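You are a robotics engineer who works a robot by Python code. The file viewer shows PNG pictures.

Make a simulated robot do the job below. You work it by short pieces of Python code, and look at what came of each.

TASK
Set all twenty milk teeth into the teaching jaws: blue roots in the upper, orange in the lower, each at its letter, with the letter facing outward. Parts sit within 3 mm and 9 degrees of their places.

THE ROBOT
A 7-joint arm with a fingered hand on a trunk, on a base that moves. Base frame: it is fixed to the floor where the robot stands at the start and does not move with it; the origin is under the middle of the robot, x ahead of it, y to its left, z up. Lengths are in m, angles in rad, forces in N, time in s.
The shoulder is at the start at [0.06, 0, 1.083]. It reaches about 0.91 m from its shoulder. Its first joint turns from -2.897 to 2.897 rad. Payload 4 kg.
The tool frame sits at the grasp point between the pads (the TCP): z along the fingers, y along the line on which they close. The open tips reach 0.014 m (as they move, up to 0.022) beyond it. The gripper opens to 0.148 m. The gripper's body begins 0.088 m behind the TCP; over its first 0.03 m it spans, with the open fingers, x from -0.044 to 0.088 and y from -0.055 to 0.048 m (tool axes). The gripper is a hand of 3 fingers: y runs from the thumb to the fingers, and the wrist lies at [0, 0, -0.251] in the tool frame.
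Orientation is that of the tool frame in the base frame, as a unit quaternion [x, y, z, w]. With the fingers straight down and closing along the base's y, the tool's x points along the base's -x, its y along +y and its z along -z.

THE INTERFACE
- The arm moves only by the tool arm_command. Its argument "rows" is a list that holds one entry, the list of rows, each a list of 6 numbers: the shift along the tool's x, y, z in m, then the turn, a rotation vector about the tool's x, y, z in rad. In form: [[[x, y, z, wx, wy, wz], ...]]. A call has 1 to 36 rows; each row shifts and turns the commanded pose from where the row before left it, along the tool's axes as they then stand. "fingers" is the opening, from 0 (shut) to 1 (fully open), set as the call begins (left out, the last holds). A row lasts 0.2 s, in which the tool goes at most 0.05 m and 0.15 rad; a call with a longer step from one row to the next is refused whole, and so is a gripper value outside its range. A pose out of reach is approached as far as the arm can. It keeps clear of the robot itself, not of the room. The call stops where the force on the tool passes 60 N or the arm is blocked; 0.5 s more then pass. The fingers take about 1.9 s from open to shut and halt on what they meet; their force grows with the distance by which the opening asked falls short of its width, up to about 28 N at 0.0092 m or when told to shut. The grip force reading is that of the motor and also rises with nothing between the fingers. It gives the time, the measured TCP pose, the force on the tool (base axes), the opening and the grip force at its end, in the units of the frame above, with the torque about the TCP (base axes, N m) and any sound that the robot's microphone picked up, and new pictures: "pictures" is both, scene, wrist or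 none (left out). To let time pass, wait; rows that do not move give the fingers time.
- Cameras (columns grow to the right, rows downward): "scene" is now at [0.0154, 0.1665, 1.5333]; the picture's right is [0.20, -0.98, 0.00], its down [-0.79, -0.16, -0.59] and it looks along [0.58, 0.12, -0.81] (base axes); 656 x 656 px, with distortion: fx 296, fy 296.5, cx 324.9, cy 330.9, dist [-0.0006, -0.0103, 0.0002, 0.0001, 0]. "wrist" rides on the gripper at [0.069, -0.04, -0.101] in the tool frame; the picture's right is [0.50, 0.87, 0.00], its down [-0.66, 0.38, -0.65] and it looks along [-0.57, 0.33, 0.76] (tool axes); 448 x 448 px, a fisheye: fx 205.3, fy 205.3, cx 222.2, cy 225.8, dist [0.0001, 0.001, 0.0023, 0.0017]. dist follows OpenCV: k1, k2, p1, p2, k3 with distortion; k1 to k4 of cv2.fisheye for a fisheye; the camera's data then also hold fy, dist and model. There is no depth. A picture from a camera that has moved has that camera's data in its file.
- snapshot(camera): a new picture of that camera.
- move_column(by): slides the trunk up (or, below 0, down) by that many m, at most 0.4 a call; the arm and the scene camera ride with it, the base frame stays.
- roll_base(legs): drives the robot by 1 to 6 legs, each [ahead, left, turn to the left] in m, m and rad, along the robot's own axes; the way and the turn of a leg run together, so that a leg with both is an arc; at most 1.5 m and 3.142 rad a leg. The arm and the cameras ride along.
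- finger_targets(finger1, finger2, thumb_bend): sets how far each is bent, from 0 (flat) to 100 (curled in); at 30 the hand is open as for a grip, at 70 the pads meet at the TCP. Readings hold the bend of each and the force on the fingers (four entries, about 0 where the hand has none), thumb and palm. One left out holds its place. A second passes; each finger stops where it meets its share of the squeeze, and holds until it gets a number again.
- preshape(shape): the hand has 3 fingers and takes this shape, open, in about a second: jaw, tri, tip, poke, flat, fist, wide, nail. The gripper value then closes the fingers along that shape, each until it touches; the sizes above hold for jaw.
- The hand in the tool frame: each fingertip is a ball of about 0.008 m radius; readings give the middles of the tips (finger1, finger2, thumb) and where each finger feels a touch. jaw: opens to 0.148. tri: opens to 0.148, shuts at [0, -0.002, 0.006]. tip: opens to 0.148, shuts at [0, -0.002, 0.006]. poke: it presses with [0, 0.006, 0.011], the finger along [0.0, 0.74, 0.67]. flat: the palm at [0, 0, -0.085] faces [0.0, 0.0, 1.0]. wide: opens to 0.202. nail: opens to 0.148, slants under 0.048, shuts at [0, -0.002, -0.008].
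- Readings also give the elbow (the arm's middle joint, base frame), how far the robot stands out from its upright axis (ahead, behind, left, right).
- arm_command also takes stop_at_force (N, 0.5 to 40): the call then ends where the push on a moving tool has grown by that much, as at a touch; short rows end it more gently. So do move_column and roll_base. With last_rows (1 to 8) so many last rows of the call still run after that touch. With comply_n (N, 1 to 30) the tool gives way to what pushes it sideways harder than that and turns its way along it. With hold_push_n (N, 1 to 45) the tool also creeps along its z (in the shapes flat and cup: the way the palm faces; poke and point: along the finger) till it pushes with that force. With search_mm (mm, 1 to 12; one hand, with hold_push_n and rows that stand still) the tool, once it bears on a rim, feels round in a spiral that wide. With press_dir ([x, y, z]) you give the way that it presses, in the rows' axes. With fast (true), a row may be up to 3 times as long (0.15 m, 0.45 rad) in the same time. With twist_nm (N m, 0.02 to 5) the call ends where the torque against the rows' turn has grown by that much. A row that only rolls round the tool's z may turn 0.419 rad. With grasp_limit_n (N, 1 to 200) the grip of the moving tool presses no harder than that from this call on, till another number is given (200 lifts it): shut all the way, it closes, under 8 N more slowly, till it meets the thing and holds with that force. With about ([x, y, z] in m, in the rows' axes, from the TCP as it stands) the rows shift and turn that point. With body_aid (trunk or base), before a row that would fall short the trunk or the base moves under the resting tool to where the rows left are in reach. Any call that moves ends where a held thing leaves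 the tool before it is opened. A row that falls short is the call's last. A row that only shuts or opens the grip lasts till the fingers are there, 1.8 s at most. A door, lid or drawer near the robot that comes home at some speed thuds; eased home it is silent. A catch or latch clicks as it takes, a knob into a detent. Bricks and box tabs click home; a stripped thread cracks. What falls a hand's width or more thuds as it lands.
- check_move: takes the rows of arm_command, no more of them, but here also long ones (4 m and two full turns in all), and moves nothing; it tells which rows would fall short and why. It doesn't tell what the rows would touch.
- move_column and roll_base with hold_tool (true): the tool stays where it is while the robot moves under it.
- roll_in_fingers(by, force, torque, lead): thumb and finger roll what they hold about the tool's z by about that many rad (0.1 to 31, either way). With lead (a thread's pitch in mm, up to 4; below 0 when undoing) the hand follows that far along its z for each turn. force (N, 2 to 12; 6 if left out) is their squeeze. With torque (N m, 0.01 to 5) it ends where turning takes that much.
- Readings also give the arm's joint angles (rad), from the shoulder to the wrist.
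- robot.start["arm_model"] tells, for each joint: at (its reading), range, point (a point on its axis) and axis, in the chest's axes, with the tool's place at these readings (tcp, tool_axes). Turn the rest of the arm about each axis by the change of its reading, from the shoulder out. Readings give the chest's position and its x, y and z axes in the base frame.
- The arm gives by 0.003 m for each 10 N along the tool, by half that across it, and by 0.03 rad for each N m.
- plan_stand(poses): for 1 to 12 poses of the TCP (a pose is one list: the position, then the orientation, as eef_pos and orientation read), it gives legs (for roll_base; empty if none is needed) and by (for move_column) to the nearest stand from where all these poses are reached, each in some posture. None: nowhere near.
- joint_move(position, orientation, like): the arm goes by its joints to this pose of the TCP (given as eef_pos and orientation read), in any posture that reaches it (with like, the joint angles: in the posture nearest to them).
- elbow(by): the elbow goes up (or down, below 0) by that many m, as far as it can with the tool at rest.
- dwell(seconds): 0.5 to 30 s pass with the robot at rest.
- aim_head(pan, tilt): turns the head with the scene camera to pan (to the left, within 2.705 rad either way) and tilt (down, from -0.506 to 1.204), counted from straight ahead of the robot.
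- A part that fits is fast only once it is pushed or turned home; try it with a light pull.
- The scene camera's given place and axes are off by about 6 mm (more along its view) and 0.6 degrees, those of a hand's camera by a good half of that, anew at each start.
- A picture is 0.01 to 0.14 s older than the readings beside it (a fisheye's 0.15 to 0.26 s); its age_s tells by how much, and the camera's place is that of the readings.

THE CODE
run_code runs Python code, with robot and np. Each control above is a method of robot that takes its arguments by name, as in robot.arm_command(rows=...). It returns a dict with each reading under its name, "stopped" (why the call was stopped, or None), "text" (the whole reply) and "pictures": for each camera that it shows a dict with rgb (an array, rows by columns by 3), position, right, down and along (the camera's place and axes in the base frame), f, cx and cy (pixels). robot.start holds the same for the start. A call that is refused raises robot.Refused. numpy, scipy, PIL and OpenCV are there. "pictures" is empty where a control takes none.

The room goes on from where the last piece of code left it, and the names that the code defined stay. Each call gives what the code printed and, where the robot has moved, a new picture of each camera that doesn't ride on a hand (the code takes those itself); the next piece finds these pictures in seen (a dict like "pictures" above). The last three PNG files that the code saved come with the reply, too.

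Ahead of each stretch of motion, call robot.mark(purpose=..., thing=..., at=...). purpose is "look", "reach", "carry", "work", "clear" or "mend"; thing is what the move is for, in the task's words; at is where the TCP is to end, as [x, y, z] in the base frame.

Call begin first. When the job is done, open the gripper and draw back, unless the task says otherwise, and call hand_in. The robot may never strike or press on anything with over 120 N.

Request:
begin()

```text
The code runs in /workdir/runs/start0.
time: 0.0
eef_pos: [0.3147, -0.1525, 1.1755]
orientation: [0.0, 1.0, -0.001, 0.0]
contact_force: [0.1, 0.7, 0.0]
wrist_torque: [-0.01, -0.02, 0.03]
width: 0.1478
grasp_force: 0.1
shape: jaw
bend: [30.0, 30.0, 30.0]
finger forces: [0.0, 0.0, 0.0, 0.0, 0.0, 0.0]
fingertips: [[0.07, 0.041, 0.0064], [-0.0705, 0.0406, 0.0062], [0.0004, -0.0822, 0.0066]]
joint angles: [-0.871, -0.494, -0.965, 1.859, -0.4, 1.58, -1.607]
elbow: [-0.0087, -0.1262, 1.3891]
trunk travel left (down, up): [-0.518, 0.072]
robot x, y, heading: [0.0009, 0.0045, 0.002]
stands out: [0.397, 0.285, 0.339, 0.261]
chest position: [-0.0009, -0.0002, 1.0821]
chest axes: [[1.0, 0.0, 0.0], [0.0, 1.0, 0.0], [0.0, 0.0, 1.0]]
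head pan, tilt: [0.204, 0.935]
at 0 s; pictures: scene
```

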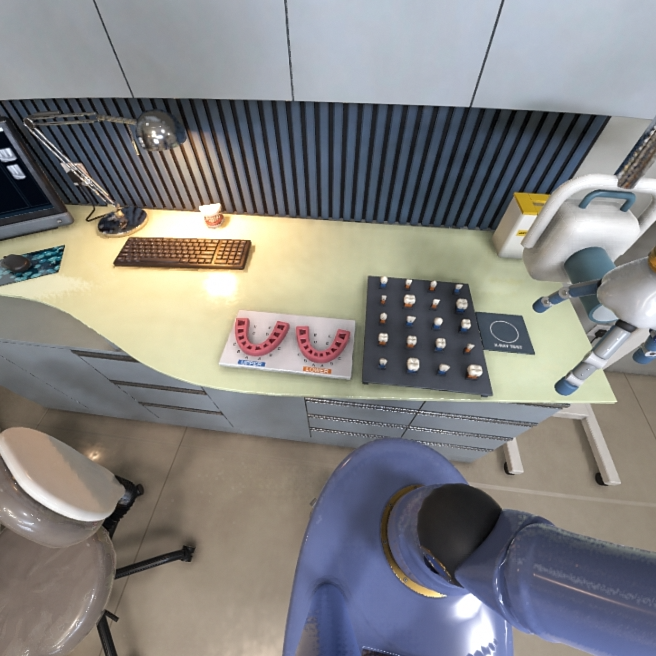

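```python
import numpy as np, cv2
from PIL import Image
s=robot.start
for k,v in s.items():
    if k not in('pictures','text'): print(k, v)
print(s['text'])
for k,p in s['pictures'].items():
    print(k,{a:b for a,b in p.items() if a!='rgb'})
im=s['pictures']['scene']['rgb']
c=im[260:410,210:540]
Image.fromarray(cv2.resize(c,None,fx=4,fy=4,interpolation=cv2.INTER_CUBIC)).save('a.png')
w=robot.snapshot(camera='wrist')
print(w['text'])
print({a:b for a,b in w['pictures']['wrist'].items() if a!='rgb'})
Image.fromarray(cv2.resize(w['pictures']['wrist']['rgb'],None,fx=2,fy=2,interpolation=cv2.INTER_CUBIC)).save('b.png')
```

```text
stopped None
time 0.0
eef_pos [0.3147, -0.1525, 1.1755]
orientation [0.0, 1.0, -0.001, 0.0]
contact_force [0.1, 0.7, 0.0]
wrist_torque [-0.01, -0.02, 0.03]
width 0.1478
grasp_force 0.1
shape jaw
bend [30.0, 30.0, 30.0]
finger forces [0.0, 0.0, 0.0, 0.0, 0.0, 0.0]
fingertips [[0.07, 0.041, 0.0064], [-0.0705, 0.0406, 0.0062], [0.0004, -0.0822, 0.0066]]
joint angles [-0.871, -0.494, -0.965, 1.859, -0.4, 1.58, -1.607]
elbow [-0.0087, -0.1262, 1.3891]
trunk travel left (down, up) [-0.518, 0.072]
robot x, y, heading [0.0009, 0.0045, 0.002]
stands out [0.397, 0.285, 0.339, 0.261]
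chest position [-0.0009, -0.0002, 1.0821]
chest axes [[1.0, 0.0, 0.0], [0.0, 1.0, 0.0], [0.0, 0.0, 1.0]]
head pan, tilt [0.204, 0.935]
arm_model {'at': [-0.87127, -0.49358, -0.96482, 1.85895, -0.40003, 1.57935, -1.60692], 'range': [[-2.86234, 2.86234], [-1.46608, 2.05949], [-2.56563, 2.56563], [0.03491, 2.56563], [-2.86234, 2.86234], [-2.00713, 2.00713], [-3.00197, 3.00197]], 'point': [[0.06, 0.0, -0.1617], [0.06, 0.0, 0.0002], [0.0292, -0.0366, 0.0891], [-0.0079, -0.1273, 0.3065], [0.0947, -0.1453, 0.341], [0.3145, -0.1533, 0.3428], [0.3145, -0.1533, 0.2728]], 'axis': [[0.0, 0.0, -1.0], [-0.7651, 0.6439, 0.0], [-0.3051, -0.3625, 0.8806], [0.0302, 0.9206, 0.3894], [0.9993, -0.0364, 0.0085], [0.0364, 0.9993, 0.0001], [-0.0001, 0.0001, -1.0]], 'slides': [False, False, False, False, False, False, False], 'tcp': [0.3144, -0.1533, 0.0921], 'tool_axes': [[-1.0, 0.0002, 0.0001], [0.0002, 1.0, 0.0001], [-0.0001, 0.0001, -1.0]]}
time: 0.0
eef_pos: [0.3147, -0.1525, 1.1755]
orientation: [0.0, 1.0, -0.001, 0.0]
contact_force: [0.1, 0.7, 0.0]
wrist_torque: [-0.01, -0.02, 0.03]
width: 0.1478
grasp_force: 0.1
shape: jaw
bend: [30.0, 30.0, 30.0]
finger forces: [0.0, 0.0, 0.0, 0.0, 0.0, 0.0]
fingertips: [[0.07, 0.041, 0.0064], [-0.0705, 0.0406, 0.0062], [0.0004, -0.0822, 0.0066]]
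joint angles: [-0.871, -0.494, -0.965, 1.859, -0.4, 1.58, -1.607]
elbow: [-0.0087, -0.1262, 1.3891]
trunk travel left (down, up): [-0.518, 0.072]
robot x, y, heading: [0.0009, 0.0045, 0.002]
stands out: [0.397, 0.285, 0.339, 0.261]
chest position: [-0.0009, -0.0002, 1.0821]
chest axes: [[1.0, 0.0, 0.0], [0.0, 1.0, 0.0], [0.0, 0.0, 1.0]]
head pan, tilt: [0.204, 0.935]
scene {'position': array([0.0154, 0.1665, 1.5333]), 'right': array([ 0.2022, -0.9793,  0.    ]), 'down': array([-0.7884, -0.1628, -0.5932]), 'along': array([ 0.581 ,  0.1199, -0.805 ]), 'f': 296.0, 'cx': 324.9, 'cy': 330.9, 'fy': 296.5, 'dist': array([-0.0006, -0.0103,  0.0002,  0.0001,  0.    ]), 'model': 'radial', 'age_s': 0.03}
wrist {'position': array([ 0.246 , -0.1944,  1.2744]), 'right': array([-0.4994,  0.8663,  0.    ]), 'down': array([0.6558, 0.378 , 0.6534]), 'along': array([ 0.5661,  0.3263, -0.7569]), 'f': 205.3, 'cx': 222.2, 'cy': 225.8, 'fy': 205.3, 'dist': array([0.0001, 0.001 , 0.0023, 0.0017]), 'model': 'fisheye', 'age_s': 0.182}
taken
{'position': array([ 0.246 , -0.1944,  1.2744]), 'right': array([-0.4994,  0.8663,  0.    ]), 'down': array([0.6558, 0.378 , 0.6534]), 'along': array([ 0.5661,  0.3263, -0.7569]), 'f': 205.3, 'cx': 222.2, 'cy': 225.8, 'fy': 205.3, 'dist': array([0.0001, 0.001 , 0.0023, 0.0017]), 'model': 'fisheye', 'age_s': 0.182}
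at 0 s; pictures: a.png, b.png
```

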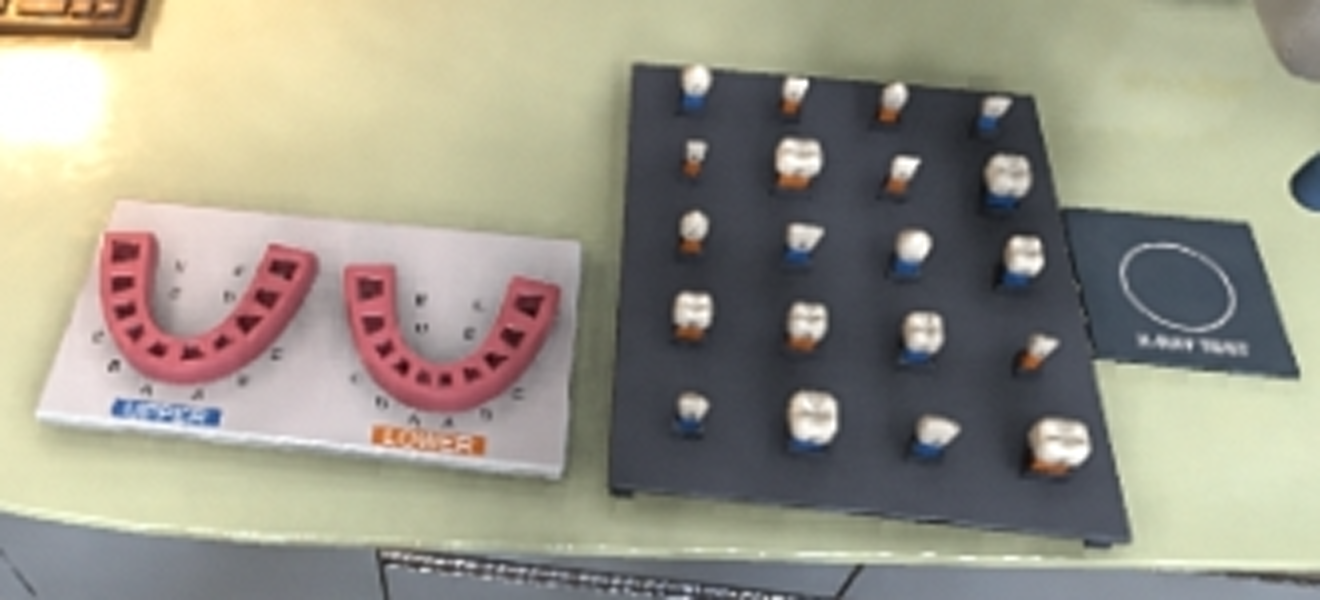

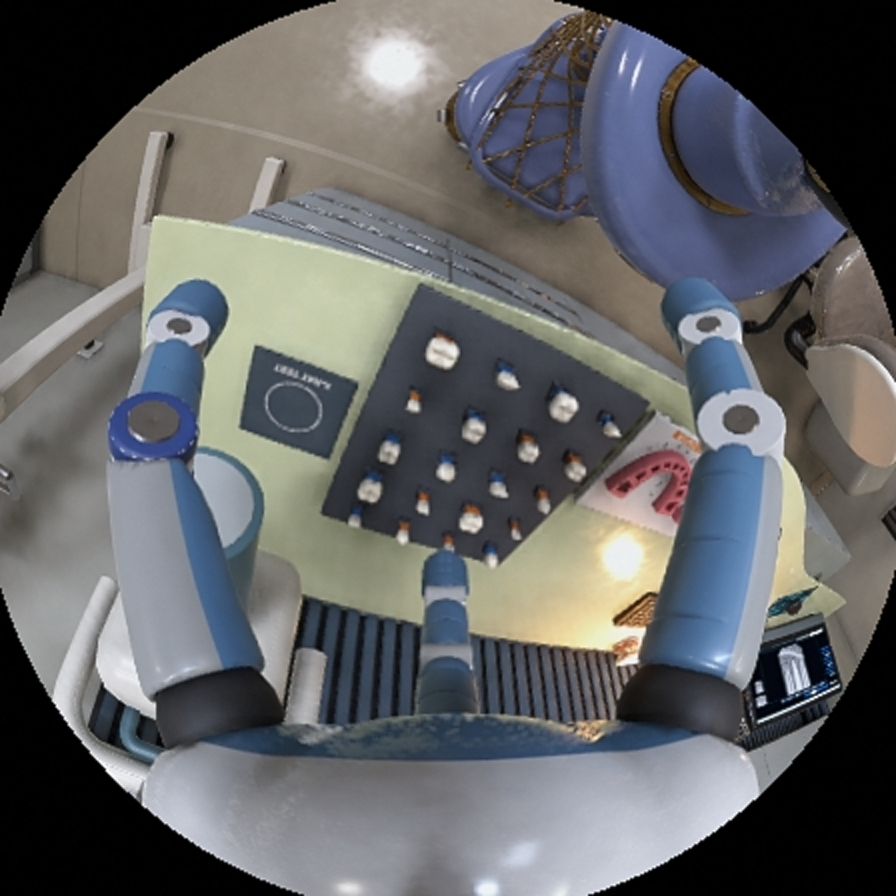

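```python
from scipy.spatial.transform import Rotation as Rot
from scipy.optimize import least_squares
np.set_printoptions(precision=4,suppress=True,linewidth=160)
def camR(p): 
    R=np.array([p['right'],p['down'],p['along']]).T
    U,_,V=np.linalg.svd(R); return U@V
def Kmat(p): return np.array([[p['f'],0,p['cx']],[0,p.get('fy',p['f']),p['cy']],[0,0,1.]])
def proj(p,X):
    X=np.atleast_2d(np.array(X,float)); Xc=(X-p['position'])@camR(p)
    if p['model']=='fisheye':
        r=np.hypot(Xc[:,0],Xc[:,1])+1e-12; th=np.arctan2(r,Xc[:,2]); k=p['dist']
        td=th*(1+k[0]*th**2+k[1]*th**4+k[2]*th**6+k[3]*th**8)
        return np.c_[p['f']*td*Xc[:,0]/r+p['cx'],p['fy']*td*Xc[:,1]/r+p['cy']]
    x=Xc[:,0]/Xc[:,2];y=Xc[:,1]/Xc[:,2];k1,k2,p1,p2,k3=p['dist'];r2=x*x+y*y
    d=1+k1*r2+k2*r2**2+k3*r2**3
    return np.c_[p['f']*(x*d+2*p1*x*y+p2*(r2+2*x*x))+p['cx'],p['fy']*(y*d+p1*(r2+2*y*y)+2*p2*x*y)+p['cy']]
def rays(p,uv):
    uv=np.atleast_2d(np.array(uv,float))
    if p['model']=='fisheye':
        x=(uv[:,0]-p['cx'])/p['f'];y=(uv[:,1]-p['cy'])/p['fy'];td=np.hypot(x,y)+1e-12;th=td.copy();k=p['dist']
        for _ in range(20): th=td/(1+k[0]*th**2+k[1]*th**4+k[2]*th**6+k[3]*th**8)
        d=np.c_[np.sin(th)*x/td,np.sin(th)*y/td,np.cos(th)]
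    else:
        n=cv2.undistortPoints(uv.reshape(-1,1,2),Kmat(p),np.array(p['dist'])).reshape(-1,2)
        d=np.c_[n,np.ones(len(n))]; d/=np.linalg.norm(d,axis=1)[:,None]
    return d@camR(p).T
def onz(p,uv,z):
    d=rays(p,uv); t=(z-p['position'][2])/d[:,2]; return p['position']+d*t[:,None]
def tri(obs):
    A=np.zeros((3,3));b=np.zeros(3)
    for p,uv in obs:
        d=rays(p,uv)[0];M=np.eye(3)-np.outer(d,d);A+=M;b+=M@p['position']
    X=np.linalg.solve(A,b)
    return X,[np.round(proj(p,X)[0]-uv,1) for p,uv in obs]
S0=s['pictures']['scene'];W0=w['pictures']['wrist']
def sc(u,v): return np.array([210+(u+.5)/4-.5,260+(v+.5)/4-.5])
def wc(u,v): return np.array([(u+.5)/2-.5,(v+.5)/2-.5])
for n,a,b in [('tray near right',(1131,541),(421,284)),('tray near left',(610,486),(652,406)),('tray far right',(1033,96),(321,513)),('xray nr',(1299,377),(255,346)),('xray fr',(1250,223),(240,427)),
  ('tooth54',(1060,438),(443,353)),('tooth52',(813,412),(564,407)),('tooth22',(799,155),(470,519)),('tooth24',(1008,173),(370,489))]:
    print(n,*tri([(S0,sc(*a)),(W0,wc(*b))]))
```

```text
tray near right [ 0.3639 -0.1529  0.9022] [array([1. , 2.8]), array([-0.4,  3.4])]
tray near left [0.3412 0.1444 0.9032] [array([0.1, 1.3]), array([-0.3,  1.2])]
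tray far right [ 0.7375 -0.1281  0.8892] [array([-0.6,  1.6]), array([-0.7,  1.5])]
xray nr [ 0.5242 -0.2899  0.871 ] [array([0.2, 2.3]), array([-0.6,  2.5])]
xray fr [ 0.6589 -0.2828  0.8671] [array([-0.6,  2.1]), array([-0.9,  2. ])]
tooth54 [ 0.4061 -0.1057  0.9295] [array([0.5, 2.9]), array([-0.7,  3.5])]
tooth52 [0.3949 0.0346 0.9294] [array([0.2, 2.9]), array([-0.8,  3. ])]
tooth22 [0.6067 0.05   0.9201] [array([-0.5,  2.5]), array([-0.9,  2.4])]
tooth24 [ 0.6202 -0.0913  0.9198] [array([-0.6,  2.2]), array([-0.9,  2.3])]
at 0 s; pictures: none, as the robot has not moved
```

```python
import pickle, time
R0=np.diag([-1.,1,-1])
def Ryaw(deg): return Rot.from_euler('z',deg,degrees=True).as_matrix()@R0
def quat(R): return Rot.from_matrix(R).as_quat().tolist()
# rough places
tp=[(695,78),(795,88),(893,96),(995,106),(695,150),(799,155),(903,167),(1008,173),(694,225),(804,235),(912,244),(1023,253),(693,305),(807,317),(923,327),(1041,346),(692,404),(813,412),(936,430),(1060,438)]
T0=onz(S0,[sc(*a) for a in tp],0.925);print(T0)
jp=[(126,248),(123,284),(133,333),(157,350),(190,352),(266,297),(284,268),(369,288),(372,325),(425,377),(447,378),(510,336),(529,302)]
print(onz(S0,[sc(*a) for a in jp],0.905))
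print(onz(S0,[sc(*a) for a in [(116,202),(581,242),(563,472),(37,413)]],0.88))
poses=[]
for P in [T0[0],T0[3],T0[16],T0[19],[0.53,0.46,0.92],[0.42,0.42,0.92],[0.52,0.2,0.92]]:
    poses.append([P[0],P[1],0.92]+quat(Ryaw(0)))
for P in [T0[0],T0[3],[0.53,0.46,0.92]]:
    poses.append([P[0],P[1],1.0]+quat(Ryaw(0)))
r=robot.plan_stand(poses=poses);print(r['text'])
```

```text
[[ 0.6733  0.1274  0.925 ]
 [ 0.6777  0.0552  0.925 ]
 [ 0.6838 -0.0146  0.925 ]
 [ 0.6884 -0.0863  0.925 ]
 [ 0.6017  0.1211  0.925 ]
 [ 0.6116  0.05    0.925 ]
 [ 0.6148 -0.0206  0.925 ]
 [ 0.6238 -0.0912  0.925 ]
 [ 0.534   0.1159  0.925 ]
 [ 0.5402  0.0442  0.925 ]
 [ 0.5469 -0.0254  0.925 ]
 [ 0.5539 -0.0962  0.925 ]
 [ 0.4687  0.1108  0.925 ]
 [ 0.4739  0.0401  0.925 ]
 [ 0.4809 -0.0308  0.925 ]
 [ 0.4811 -0.1017  0.925 ]
 [ 0.3963  0.105   0.925 ]
 [ 0.4053  0.0344  0.925 ]
 [ 0.4076 -0.0365  0.925 ]
 [ 0.4168 -0.1073  0.925 ]]
[[0.4535 0.4879 0.905 ]
 [0.4246 0.4787 0.905 ]
 [0.3891 0.4581 0.905 ]
 [0.3799 0.4385 0.905 ]
 [0.3827 0.4175 0.905 ]
 [0.4336 0.3832 0.905 ]
 [0.4588 0.3785 0.905 ]
 [0.4543 0.319  0.905 ]
 [0.4261 0.3098 0.905 ]
 [0.3947 0.2678 0.905 ]
 [0.3968 0.2542 0.905 ]
 [0.4357 0.2213 0.905 ]
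 [0.4644 0.214  0.905 ]]
[[0.5094 0.5232 0.88  ]
 [0.5408 0.1887 0.88  ]
 [0.3602 0.1738 0.88  ]
 [0.3338 0.5073 0.88  ]]
legs: [[0.075, 0.15, 0.0]]
by: 0.0
at 0 s; pictures: scene
```

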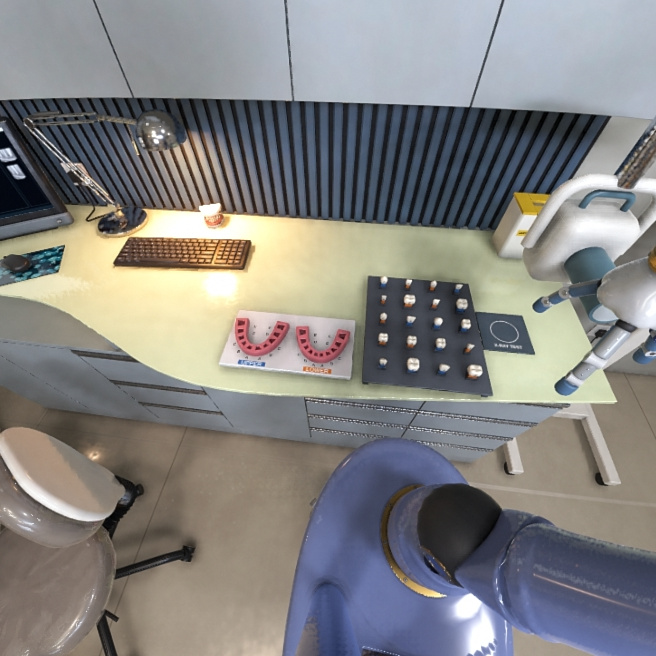

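```python
for z in (0.8,0.87,0.92,1.0):
    print(z,'body front',onz(S0,[(390,437),(345,460),(440,452)],z).round(3).tolist())
print('edge',onz(S0,[(610,403),(500,402),(400,400),(300,397),(200,386),(140,360),(80,320)],0.87))
print('cab bottom',onz(S0,[(470,460),(340,445),(240,432),(130,415)],0.0))
print('stool foot',onz(S0,[(190,552),(135,490)],0.04), 'seat',onz(S0,[(112,560),(124,490)],0.5))
for z in (0.8,0.87,0.92,1.0):
    print(z,'body wrist',onz(W0,[wc(582,170),wc(590,100),wc(600,235),wc(660,285),wc(750,295)],z).round(3).tolist())
for z in (0.05,0.2,0.3):
    print(z,'base wrist',onz(W0,[wc(440,115),wc(480,180),wc(520,210),wc(570,218)],z).round(3).tolist())
Image.fromarray(cv2.resize(S0['rgb'][380:656,200:560],None,fx=3,fy=3,interpolation=cv2.INTER_CUBIC)).save('a.png')
```

```text
0.8 body front [[0.263, 0.056, 0.8], [0.189, 0.154, 0.8], [0.252, -0.063, 0.8]]
0.87 body front [[0.239, 0.066, 0.87], [0.172, 0.156, 0.87], [0.229, -0.041, 0.87]]
0.92 body front [[0.222, 0.074, 0.92], [0.16, 0.156, 0.92], [0.213, -0.025, 0.92]]
1.0 body front [[0.195, 0.086, 1.0], [0.141, 0.158, 1.0], [0.187, -0.0, 1.0]]
edge [[ 0.423  -0.4429  0.87  ]
 [ 0.3735 -0.1832  0.87  ]
 [ 0.3308  0.0494  0.87  ]
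 [ 0.2901  0.284   0.87  ]
 [ 0.2683  0.5311  0.87  ]
 [ 0.305   0.7173  0.87  ]
 [ 0.3898  0.9635  0.87  ]]
cab bottom [[ 0.5003 -0.4562  0.    ]
 [ 0.4426  0.1774  0.    ]
 [ 0.4021  0.6923  0.    ]
 [ 0.3668  1.301   0.    ]]
stool foot [[-0.1081  0.7005  0.04  ]
 [ 0.0489  1.0478  0.04  ]] seat [[-0.1345  0.7418  0.5   ]
 [ 0.0312  0.8102  0.5   ]]
0.8 body wrist [[0.172, -0.064, 0.8], [0.097, -0.103, 0.8], [0.222, -0.0, 0.8], [0.221, 0.107, 0.8], [0.135, 0.236, 0.8]]
0.87 body wrist [[0.183, -0.083, 0.87], [0.119, -0.116, 0.87], [0.225, -0.029, 0.87], [0.225, 0.062, 0.87], [0.151, 0.172, 0.87]]
0.92 body wrist [[0.19, -0.097, 0.92], [0.135, -0.126, 0.92], [0.228, -0.049, 0.92], [0.227, 0.031, 0.92], [0.163, 0.127, 0.92]]
1.0 body wrist [[0.203, -0.119, 1.0], [0.16, -0.141, 1.0], [0.232, -0.082, 1.0], [0.232, -0.02, 1.0], [0.182, 0.054, 1.0]]
0.05 base wrist [[0.138, -0.272, 0.05], [0.249, -0.08, 0.05], [0.263, 0.063, 0.05], [0.197, 0.199, 0.05]]
0.2 base wrist [[0.151, -0.262, 0.2], [0.248, -0.094, 0.2], [0.261, 0.031, 0.2], [0.203, 0.151, 0.2]]
0.3 base wrist [[0.16, -0.256, 0.3], [0.248, -0.104, 0.3], [0.26, 0.01, 0.3], [0.207, 0.119, 0.3]]
at 0 s; pictures: a.png
```

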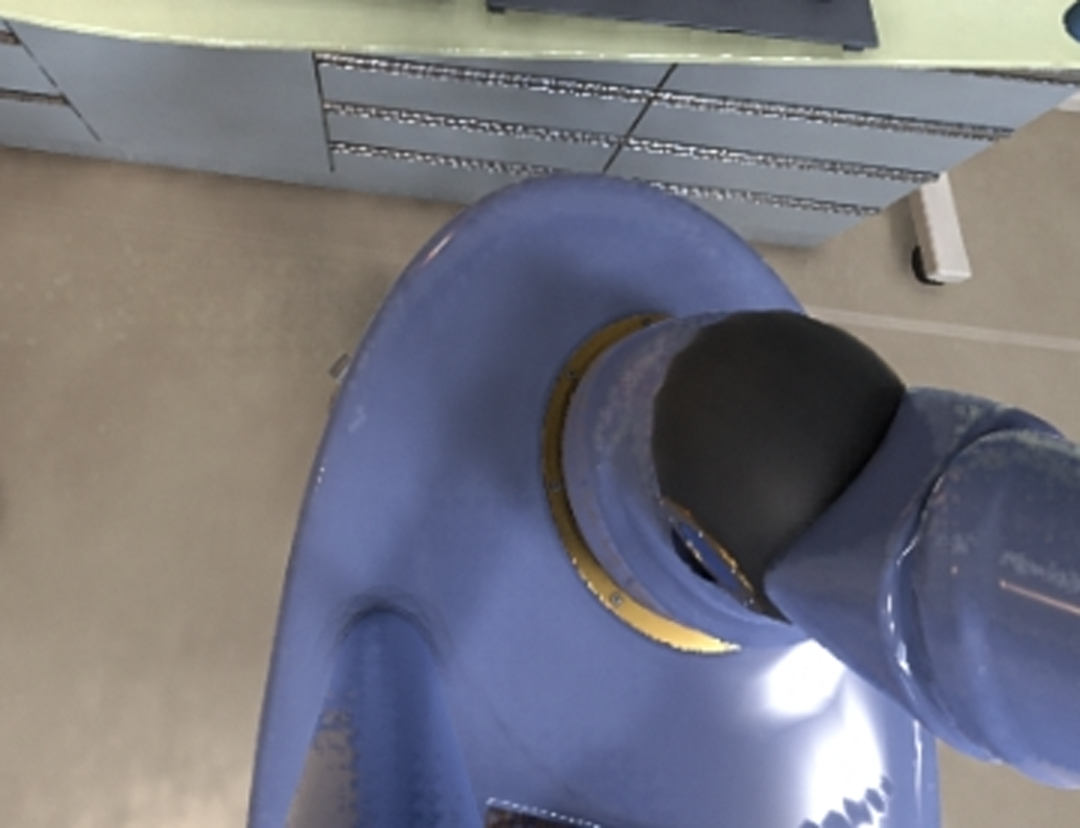

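```python
robot.mark(purpose='reach',thing='milk teeth on the tray',at=[0.355,-0.092,1.175])
r=robot.roll_base(legs=[[0.04,0.06,0.0]])
print(r['text'])
S1=r['pictures']['scene']
w=robot.snapshot(camera='wrist');W1=w['pictures']['wrist']
print({a:b for a,b in W1.items() if a!='rgb'})
print({a:b for a,b in S1.items() if a!='rgb'})
print(r.keys())
```

```text
time: 1.1
eef_pos: [0.3533, -0.0953, 1.1753]
orientation: [0.0, 1.0, -0.001, 0.0]
contact_force: [-0.1, 0.1, -0.8]
wrist_torque: [0.0, -0.03, -0.02]
width: 0.1478
grasp_force: 0.3
shape: jaw
bend: [30.0, 30.0, 30.0]
finger forces: [0.0, 0.0, 0.1, 0.1, 0.0, 0.1]
fingertips: [[0.07, 0.041, 0.0064], [-0.0705, 0.0406, 0.0062], [0.0004, -0.0822, 0.0066]]
joint angles: [-0.871, -0.494, -0.965, 1.859, -0.4, 1.58, -1.607]
elbow: [0.0316, -0.0654, 1.3887]
trunk travel left (down, up): [-0.518, 0.072]
robot x, y, heading: [0.0365, 0.058, 0.0]
stands out: [0.397, 0.324, 0.338, 0.307]
chest position: [0.0393, 0.0593, 1.0825]
chest axes: [[1.0, -0.0001, 0.0005], [0.0001, 1.0, 0.0008], [-0.0005, -0.0008, 1.0]]
head pan, tilt: [0.204, 0.935]
{'position': array([ 0.2841, -0.1348,  1.2743]), 'right': array([-0.5001,  0.866 ,  0.0011]), 'down': array([0.6548, 0.3772, 0.655 ]), 'along': array([ 0.5668,  0.3283, -0.7556]), 'f': 205.3, 'cx': 222.2, 'cy': 225.8, 'fy': 205.3, 'dist': array([0.0001, 0.001 , 0.0023, 0.0017]), 'model': 'fisheye', 'age_s': 0.186}
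{'position': array([0.0542, 0.2254, 1.5334]), 'right': array([ 0.2022, -0.9794, -0.0007]), 'down': array([-0.788 , -0.1623, -0.5939]), 'along': array([ 0.5815,  0.1206, -0.8045]), 'f': 296.0, 'cx': 324.9, 'cy': 330.9, 'fy': 296.5, 'dist': array([-0.0006, -0.0103,  0.0002,  0.0001,  0.    ]), 'model': 'radial', 'age_s': 0.033}
dict_keys(['stopped', 'text', 'time', 'eef_pos', 'orientation', 'contact_force', 'wrist_torque', 'width', 'grasp_force', 'shape', 'bend', 'finger forces', 'fingertips', 'joint angles', 'elbow', 'trunk travel left (down, up)', 'robot x, y, heading', 'stands out', 'chest position', 'chest axes', 'head pan, tilt', 'pictures'])
at 1 s; pictures: scene
```

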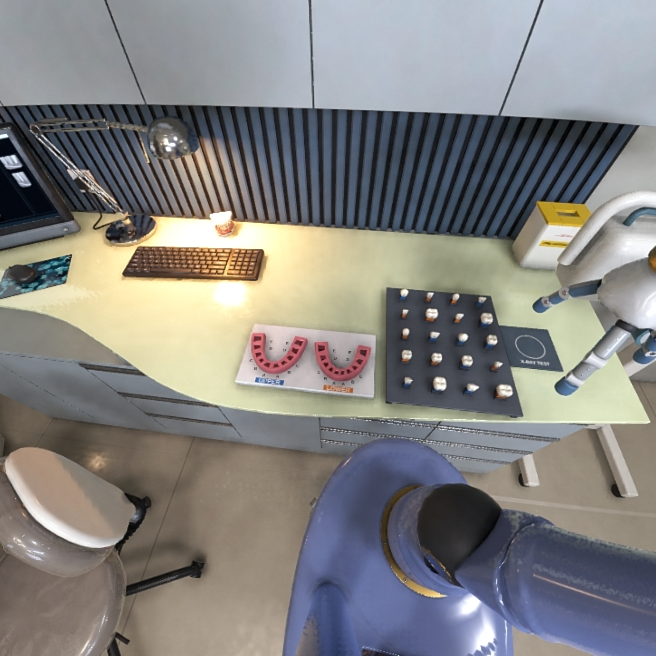

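```python
CMD=np.array([0.3535,-0.0945,1.1752,0.,0.,0.])  # x y z yaw(deg) tiltx tilty (deg, base axes)
def Rof(c): return Rot.from_rotvec(np.radians([c[4],c[5],0])).as_matrix()@Ryaw(c[3])
def full(p):
    p=list(p); return np.array(p+[0.]*(6-len(p)),float)
def path(wps,vmax=0.04,wmax=0.14,blend=0.03,start=None,ease=1.5):
    P=[CMD.copy() if start is None else full(start)]+[full(p) for p in wps]
    def L(a,b):
        d=b-a; return max(np.linalg.norm(d[:3])/vmax,np.radians(np.linalg.norm(d[3:]))/wmax)
    pts=[P[0]]
    for i in range(1,len(P)-1):
        a,b,c=P[i-1],P[i],P[i+1]
        bl=blend[i-1] if hasattr(blend,'__len__') else blend
        f1=min(0.5,bl/max(np.linalg.norm((b-a)[:3]),1e-6));f2=min(0.5,bl/max(np.linalg.norm((c-b)[:3]),1e-6))
        p0=b+(a-b)*f1;p2=b+(c-b)*f2
        for t in np.linspace(0,1,15): pts.append((1-t)**2*p0+2*t*(1-t)*b+t*t*p2)
    pts.append(P[-1]);pts=np.array(pts)
    sL=np.r_[0,np.cumsum([L(pts[i],pts[i+1])+1e-9 for i in range(len(pts)-1)])]
    n=max(1,int(np.ceil(sL[-1]+ease)))
    while True:
        k=np.arange(n); v=np.minimum(1,np.minimum(k+1,n-k)/(ease+1))
        if v.sum()*1.0>=sL[-1]*v.max()-1e-9 and sL[-1]*v.max()/v.sum()<=1.0001: break
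        n+=1
    ss=np.cumsum(v)/v.sum()*sL[-1]
    return np.array([np.interp(ss,sL,pts[:,j]) for j in range(6)]).T
def torows(C,start=None):
    c0=CMD if start is None else full(start); rows=[]
    for c in C:
        Ra,Rb=Rof(c0),Rof(c)
        rows.append(np.r_[Ra.T@(c[:3]-c0[:3]),Rot.from_matrix(Ra.T@Rb).as_rotvec()].tolist()); c0=c
    return rows
LOG=[];PICS=[]
def meas(r):
    R=Rot.from_quat(r['orientation']).as_matrix()
    return np.array(r['eef_pos']),R
def brief(r):
    p,R=meas(r); e=Rot.from_matrix(R@Rof(CMD).T).as_rotvec()
    print('t',r['time'],'cmd',CMD[:4].round(4),'err mm',((p-CMD[:3])*1e3).round(1),'deg',np.degrees(e).round(1),'F',r['contact_force'],'w',r['width'],'gf',r['grasp_force'],'j7',r['joint angles'][6],'stop',r['stopped'])
def keep(r):
    p=r['pictures']['wrist'];p=dict(p);p['cmd']=CMD.copy();p['eef']=np.array(r.get('eef_pos',LAST['eef_pos']));p['quat']=np.array(r.get('orientation',LAST['orientation']));p['tips']=np.array(r.get('fingertips',LAST['fingertips']))
    PICS.append(p);return p
def snap():
    w=robot.snapshot(camera='wrist'); return keep(w)
def go(wps,vmax=0.04,wmax=0.14,blend=0.03,ease=1.5,hold=0,quiet=False,**kw):
    global CMD,LAST
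    C=path(wps,vmax,wmax,blend,ease=ease); rows=torows(C)+[[0.]*6]*hold
    assert len(rows)<=36,len(rows)
    r=robot.arm_command(rows=[rows],**kw); CMD=C[-1].copy(); LAST=r; LOG.append((CMD.copy(),{k:v for k,v in r.items() if k!='pictures'}))
    if not quiet: brief(r)
    return r
def show(p,name='a.png',k=2,box=None):
    im=p['rgb']
    if box is not None: im=im[box[1]:box[3],box[0]:box[2]]
    Image.fromarray(cv2.resize(im,None,fx=k,fy=k,interpolation=cv2.INTER_CUBIC)).save(name)
LAST=r
robot.mark(purpose='look',thing='letters of the milk teeth on the tray',at=[0.44,-0.06,0.985])
r=go([[0.44,-0.06,0.985,-30]])
print(r['text'])
p=snap();show(p,'a.png',3)
print({a:b for a,b in p.items() if a!='rgb'})
```

```text
t 3.0 cmd [  0.44   -0.06    0.985 -30.   ] err mm [-0.3  1.7 -0.3] deg [ 0.  0. -0.] F [0.1, 0.8, -1.2] w 0.1478 gf 0.1 j7 -1.011 stop None
time: 3.0
eef_pos: [0.4397, -0.0583, 0.9847]
orientation: [0.259, 0.966, 0.0, 0.0]
contact_force: [0.1, 0.8, -1.2]
wrist_torque: [-0.02, 0.0, 0.0]
width: 0.1478
grasp_force: 0.1
shape: jaw
bend: [30.0, 30.0, 30.0]
finger forces: [0.1, 0.0, 0.0, 0.1, 0.1, 0.0]
fingertips: [[0.07, 0.041, 0.0064], [-0.0705, 0.0406, 0.0062], [0.0004, -0.0822, 0.0066]]
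joint angles: [-1.772, -0.337, -1.95, 2.103, -0.389, 0.948, -1.011]
elbow: [0.1562, -0.0564, 1.395]
joints allow a turn about the tool's z of: [4.189, -2.618]
trunk travel left (down, up): [-0.518, 0.072]
robot x, y, heading: [0.0366, 0.0582, 0.0]
stands out: [0.491, 0.324, 0.339, 0.307]
chest position: [0.0392, 0.0605, 1.0835]
chest axes: [[1.0, 0.0, 0.0002], [0.0, 1.0, 0.0], [-0.0002, 0.0, 1.0]]
head pan, tilt: [0.204, 0.935]
{'position': array([ 0.3616, -0.0604,  1.0839]), 'right': array([ 0.0001,  1.    , -0.    ]), 'down': array([ 0.7567, -0.    ,  0.6538]), 'along': array([ 0.6538, -0.0001, -0.7567]), 'f': 205.3, 'cx': 222.2, 'cy': 225.8, 'fy': 205.3, 'dist': array([0.0001, 0.001 , 0.0023, 0.0017]), 'model': 'fisheye', 'age_s': 0.169, 'cmd': array([  0.44 ,  -0.06 ,   0.985, -30.   ,   0.   ,   0.   ]), 'eef': array([ 0.4397, -0.0583,  0.9847]), 'quat': array([0.259, 0.966, 0.   , 0.   ]), 'tips': array([[ 0.07  ,  0.041 ,  0.0064],
       [-0.0705,  0.0406,  0.0062],
       [ 0.0004, -0.0822,  0.0066]])}
at 3 s; pictures: scene, a.png
```

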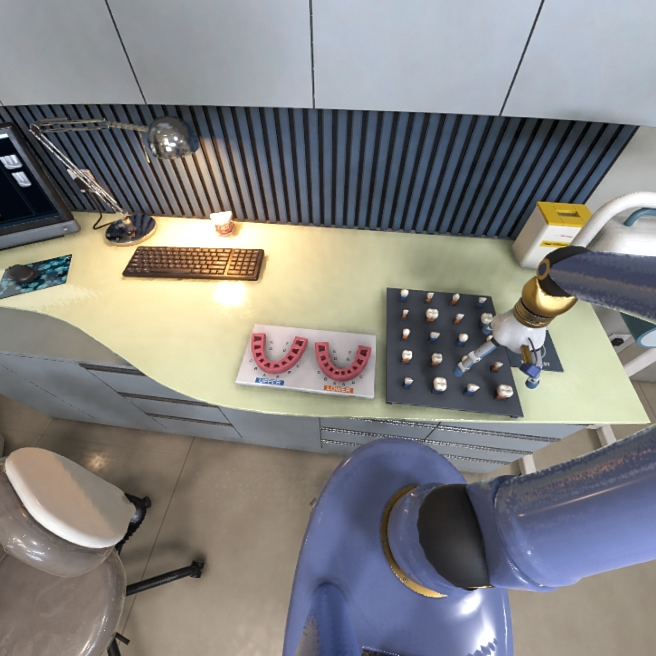

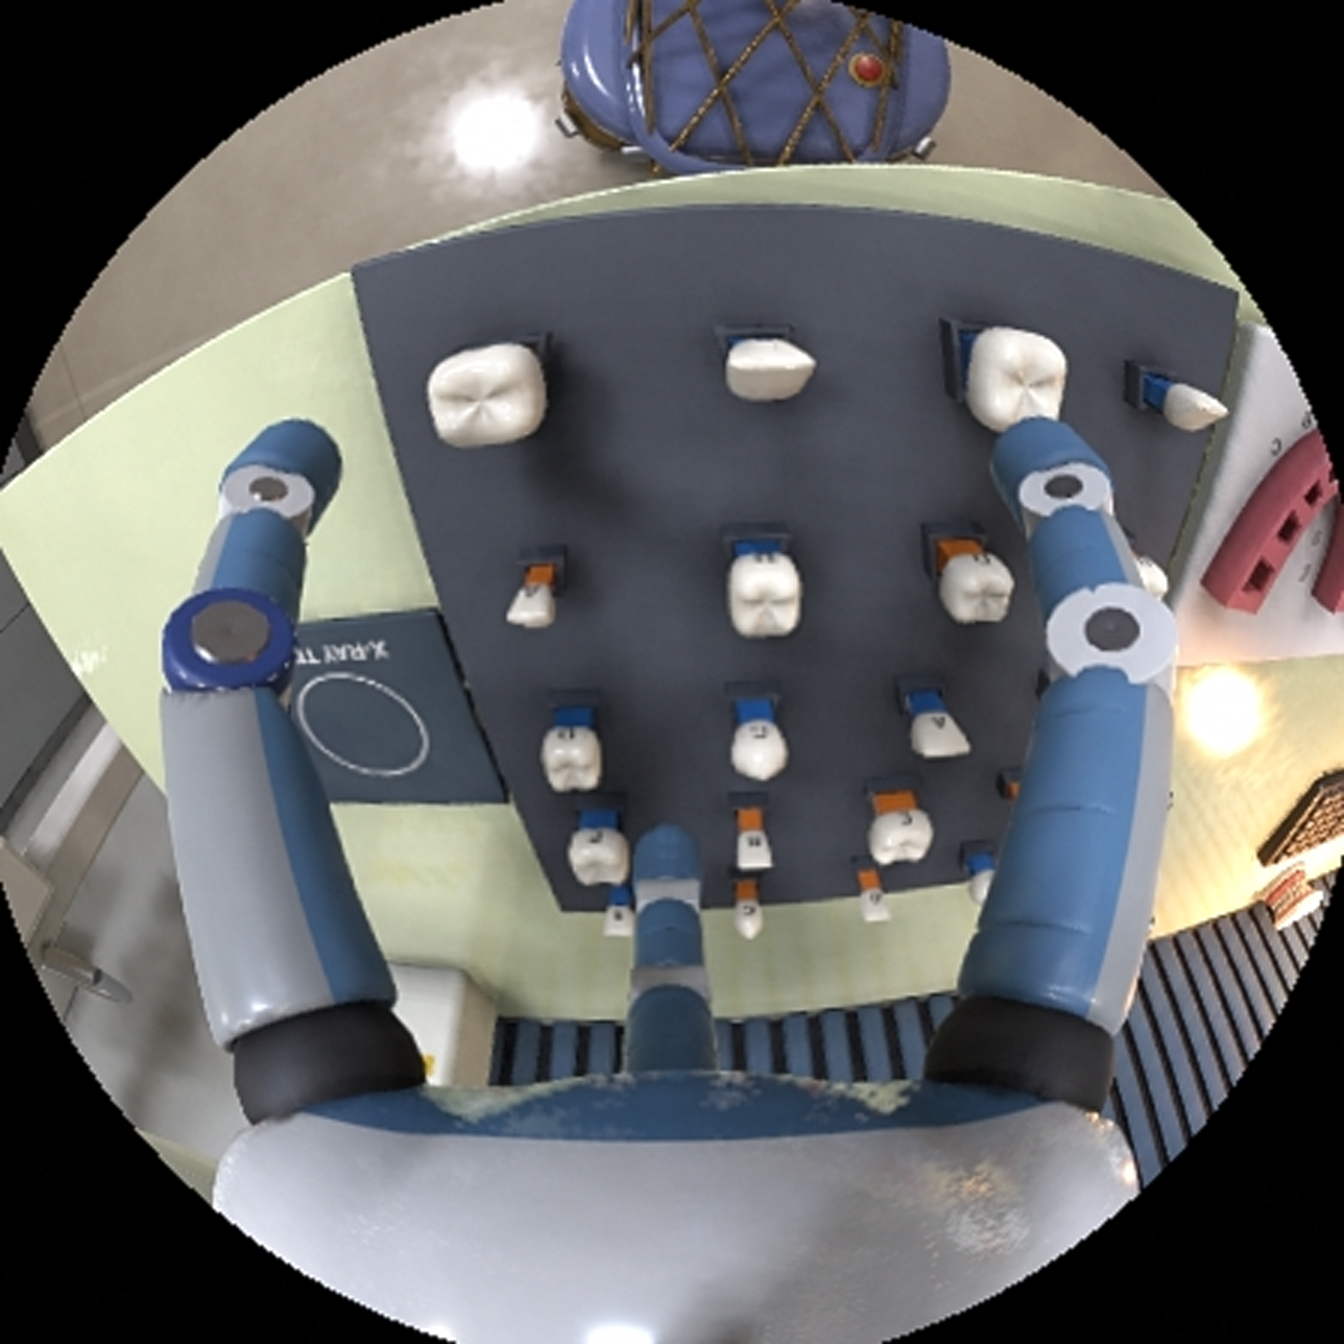

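```python
def virt(p,X,half=0.03,N=300,up=(0,0,1)):
    X=np.array(X,float);d=X-p['position'];D=np.linalg.norm(d);d/=D
    rt=np.cross(d,up)
    if np.linalg.norm(rt)<1e-3: rt=np.array([0,-1.,0])
    rt/=np.linalg.norm(rt);dn=np.cross(d,rt)
    g=(np.arange(N)+.5)/N*2*half-half;U,V=np.meshgrid(g,g)
    P=X+U[...,None]*rt+V[...,None]*dn
    uv=proj(p,P.reshape(-1,3)).reshape(N,N,2).astype(np.float32)
    return cv2.remap(p['rgb'],uv[...,0],uv[...,1],cv2.INTER_CUBIC)
def ortho(p,x0,x1,y0,y1,z,res=0.00025):
    # picture up = +x, left = +y
    xs=x1-(np.arange(int(round((x1-x0)/res)))+.5)*res;ys=y1-(np.arange(int(round((y1-y0)/res)))+.5)*res
    Y,X=np.meshgrid(ys,xs);P=np.stack([X,Y,np.full_like(X,z)],-1)
    uv=proj(p,P.reshape(-1,3)).reshape(*X.shape,2).astype(np.float32)
    return cv2.remap(p['rgb'],uv[...,0],uv[...,1],cv2.INTER_CUBIC)
def grid(ims,nc):
    while len(ims)%nc: ims.append(np.zeros_like(ims[0]))
    return np.vstack([np.hstack(ims[i:i+nc]) for i in range(0,len(ims),nc)])
def lab(im,t):
    im=np.ascontiguousarray(im);cv2.putText(im,str(t),(4,18),cv2.FONT_HERSHEY_SIMPLEX,0.6,(255,255,0),2);return im
def save(im,n='a.png'): Image.fromarray(im).save(n)
save(grid([lab(virt(PICS[0],T0[i]-[0.003,0,0.012],0.032,280,up=(1,0,1)),i) for i in range(20)],4))
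```

```text
at 3 s; pictures: a.png
```

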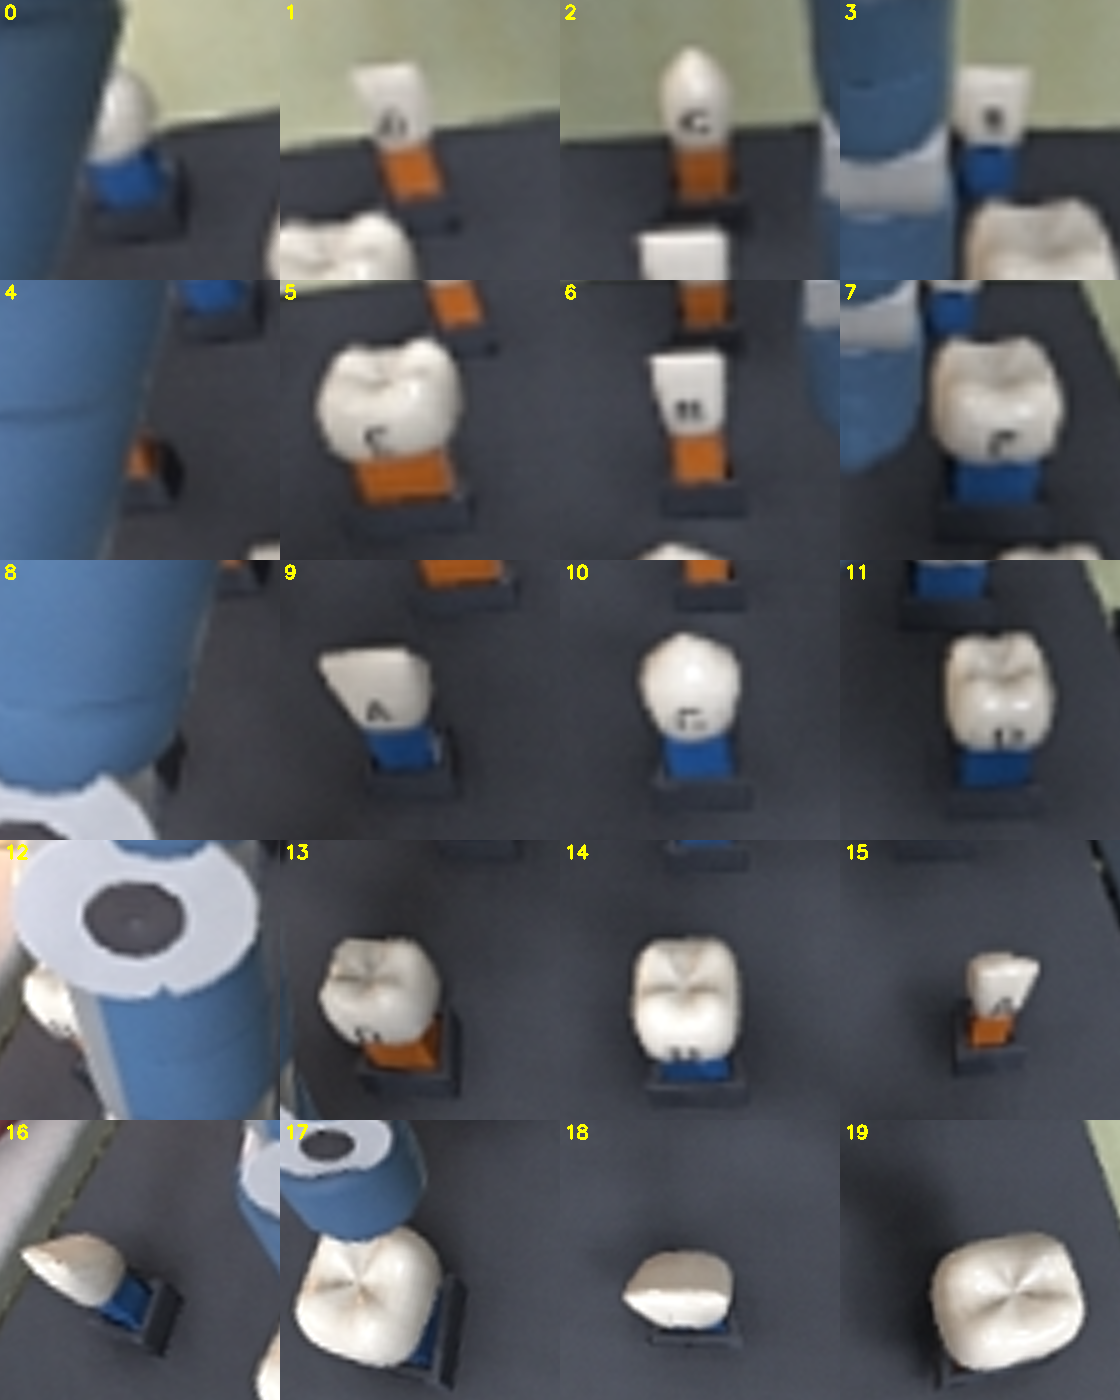

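```python
def c3(u,v): return np.array([(u+.5)/3-.5,(v+.5)/3-.5])
P0=PICS[0]
for n,a,b in [('tray near right',(352,270),(421,284)),('tray near left',(1240,290),(652,406)),('tray far right',(562,912),(321,513)),
  ('tooth19',(479,402),(443,353)),('tooth17',(1023,390),(564,407)),('tooth14',(765,597),(474,430)),('xray fl',(510,803),(331,458))]:
    print(n,*tri([(P0,c3(*a)),(W0,wc(*b))]))
a=ortho(W1,0.32,0.76,-0.2,0.5,0.905,0.0007);b=ortho(S1,0.32,0.76,-0.2,0.5,0.905,0.0007)
save(np.vstack([a,b]))
```

```text
tray near right [ 0.3597 -0.1553  0.897 ] [array([ 0.2, -0.6]), array([-0.3,  0.2])]
tray near left [0.3373 0.1392 0.9059] [array([0.4, 0.4]), array([-0.1, -0.2])]
tray far right [ 0.7187 -0.129   0.8991] [array([-0.3, -0.5]), array([0.1, 0.4])]
tooth19 [ 0.4    -0.1085  0.9296] [array([ 0.3, -1.2]), array([-0.4,  0.4])]
tooth17 [0.3935 0.0421 0.9165] [array([-2.4, -0.5]), array([0.8, 0.6])]
tooth14 [ 0.4692 -0.0291  0.9184] [array([-0. , -0.6]), array([-0.1,  0.2])]
xray fl [ 0.6282 -0.1485  0.8788] [array([-0.4, -0.9]), array([0. , 0.6])]
at 3 s; pictures: a.png
```

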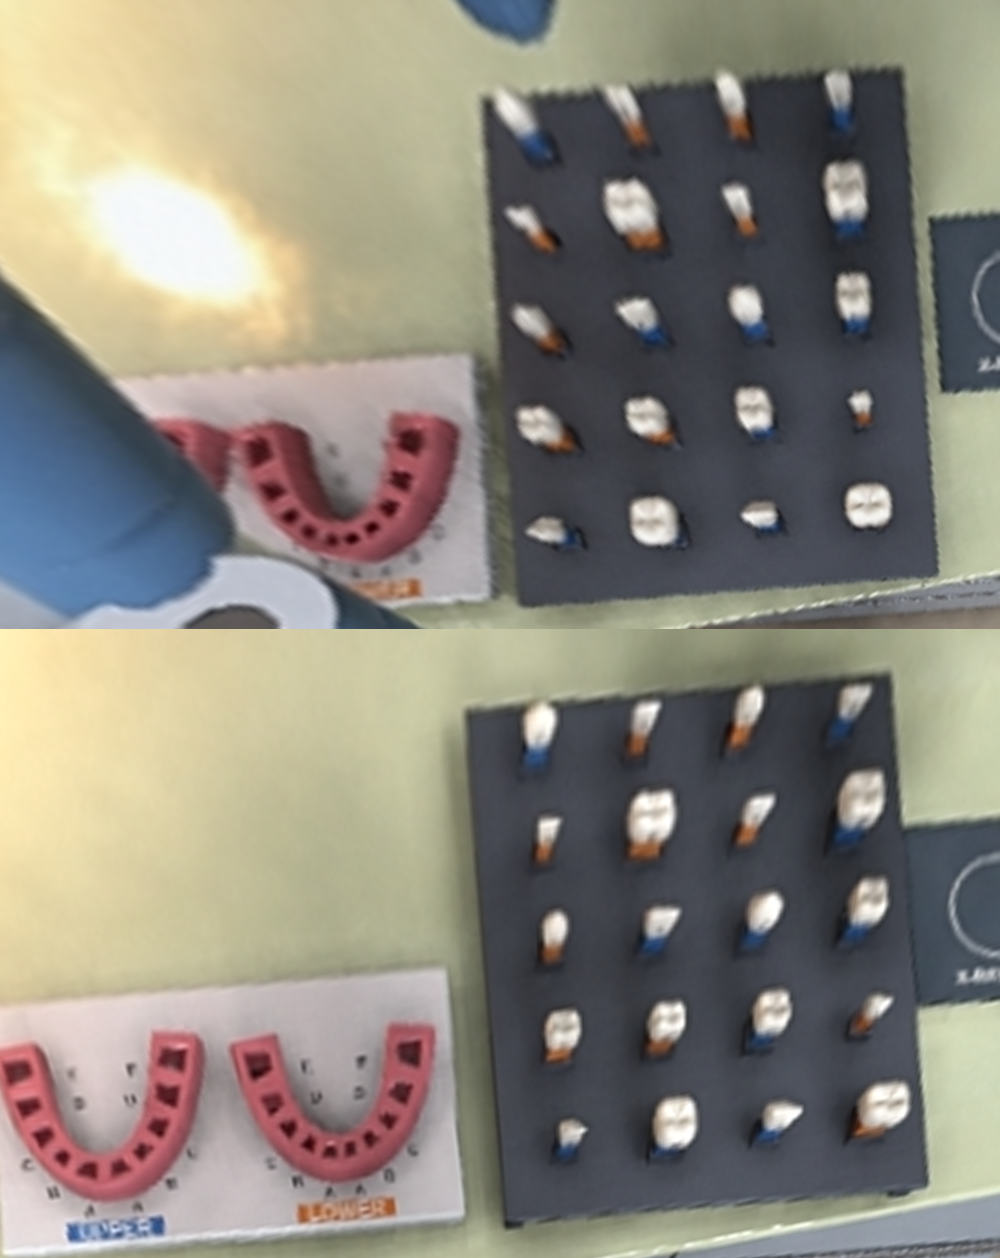

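```python
robot.mark(purpose='look',thing='letters of the milk teeth on the tray',at=[0.49,0.10,0.97])
r=go([[0.49,0.10,0.97,-12]]);p=snap();show(p,'a.png',3)
robot.mark(purpose='look',thing='sockets of the lower jaw',at=[0.47,0.27,0.955])
r=go([[0.485,0.17,0.968,-8],[0.47,0.27,0.955,0]]);p=snap();show(p,'b.png',3)
for p in PICS: print(p['position']-p['cmd'][:3]-Rof(p['cmd'])@[0.069,-0.04,-0.101], p['eef']-p['cmd'][:3])
```

```text
t 4.7 cmd [  0.49   0.1    0.97 -12.  ] err mm [ 0.5  2.3 -2. ] deg [-0.3  0.1  0.1] F [-0.7, -0.2, 0.3] w 0.1478 gf 0.1 j7 -0.764 stop None
t 6.3 cmd [0.47  0.27  0.955 0.   ] err mm [ 1.6  1.3 -2.8] deg [ 0.   0.2 -0.1] F [-0.4, -1.1, -0.5] w 0.1478 gf 0.0 j7 -0.442 stop None
[ 0.0014 -0.0003 -0.0021] [-0.0003  0.0017 -0.0003]
[ 0.0007  0.003  -0.0026] [ 0.0005  0.0023 -0.002 ]
[ 0.0003  0.0007 -0.0019] [ 0.0016  0.0013 -0.0028]
at 6 s; pictures: scene, a.png, b.png
```

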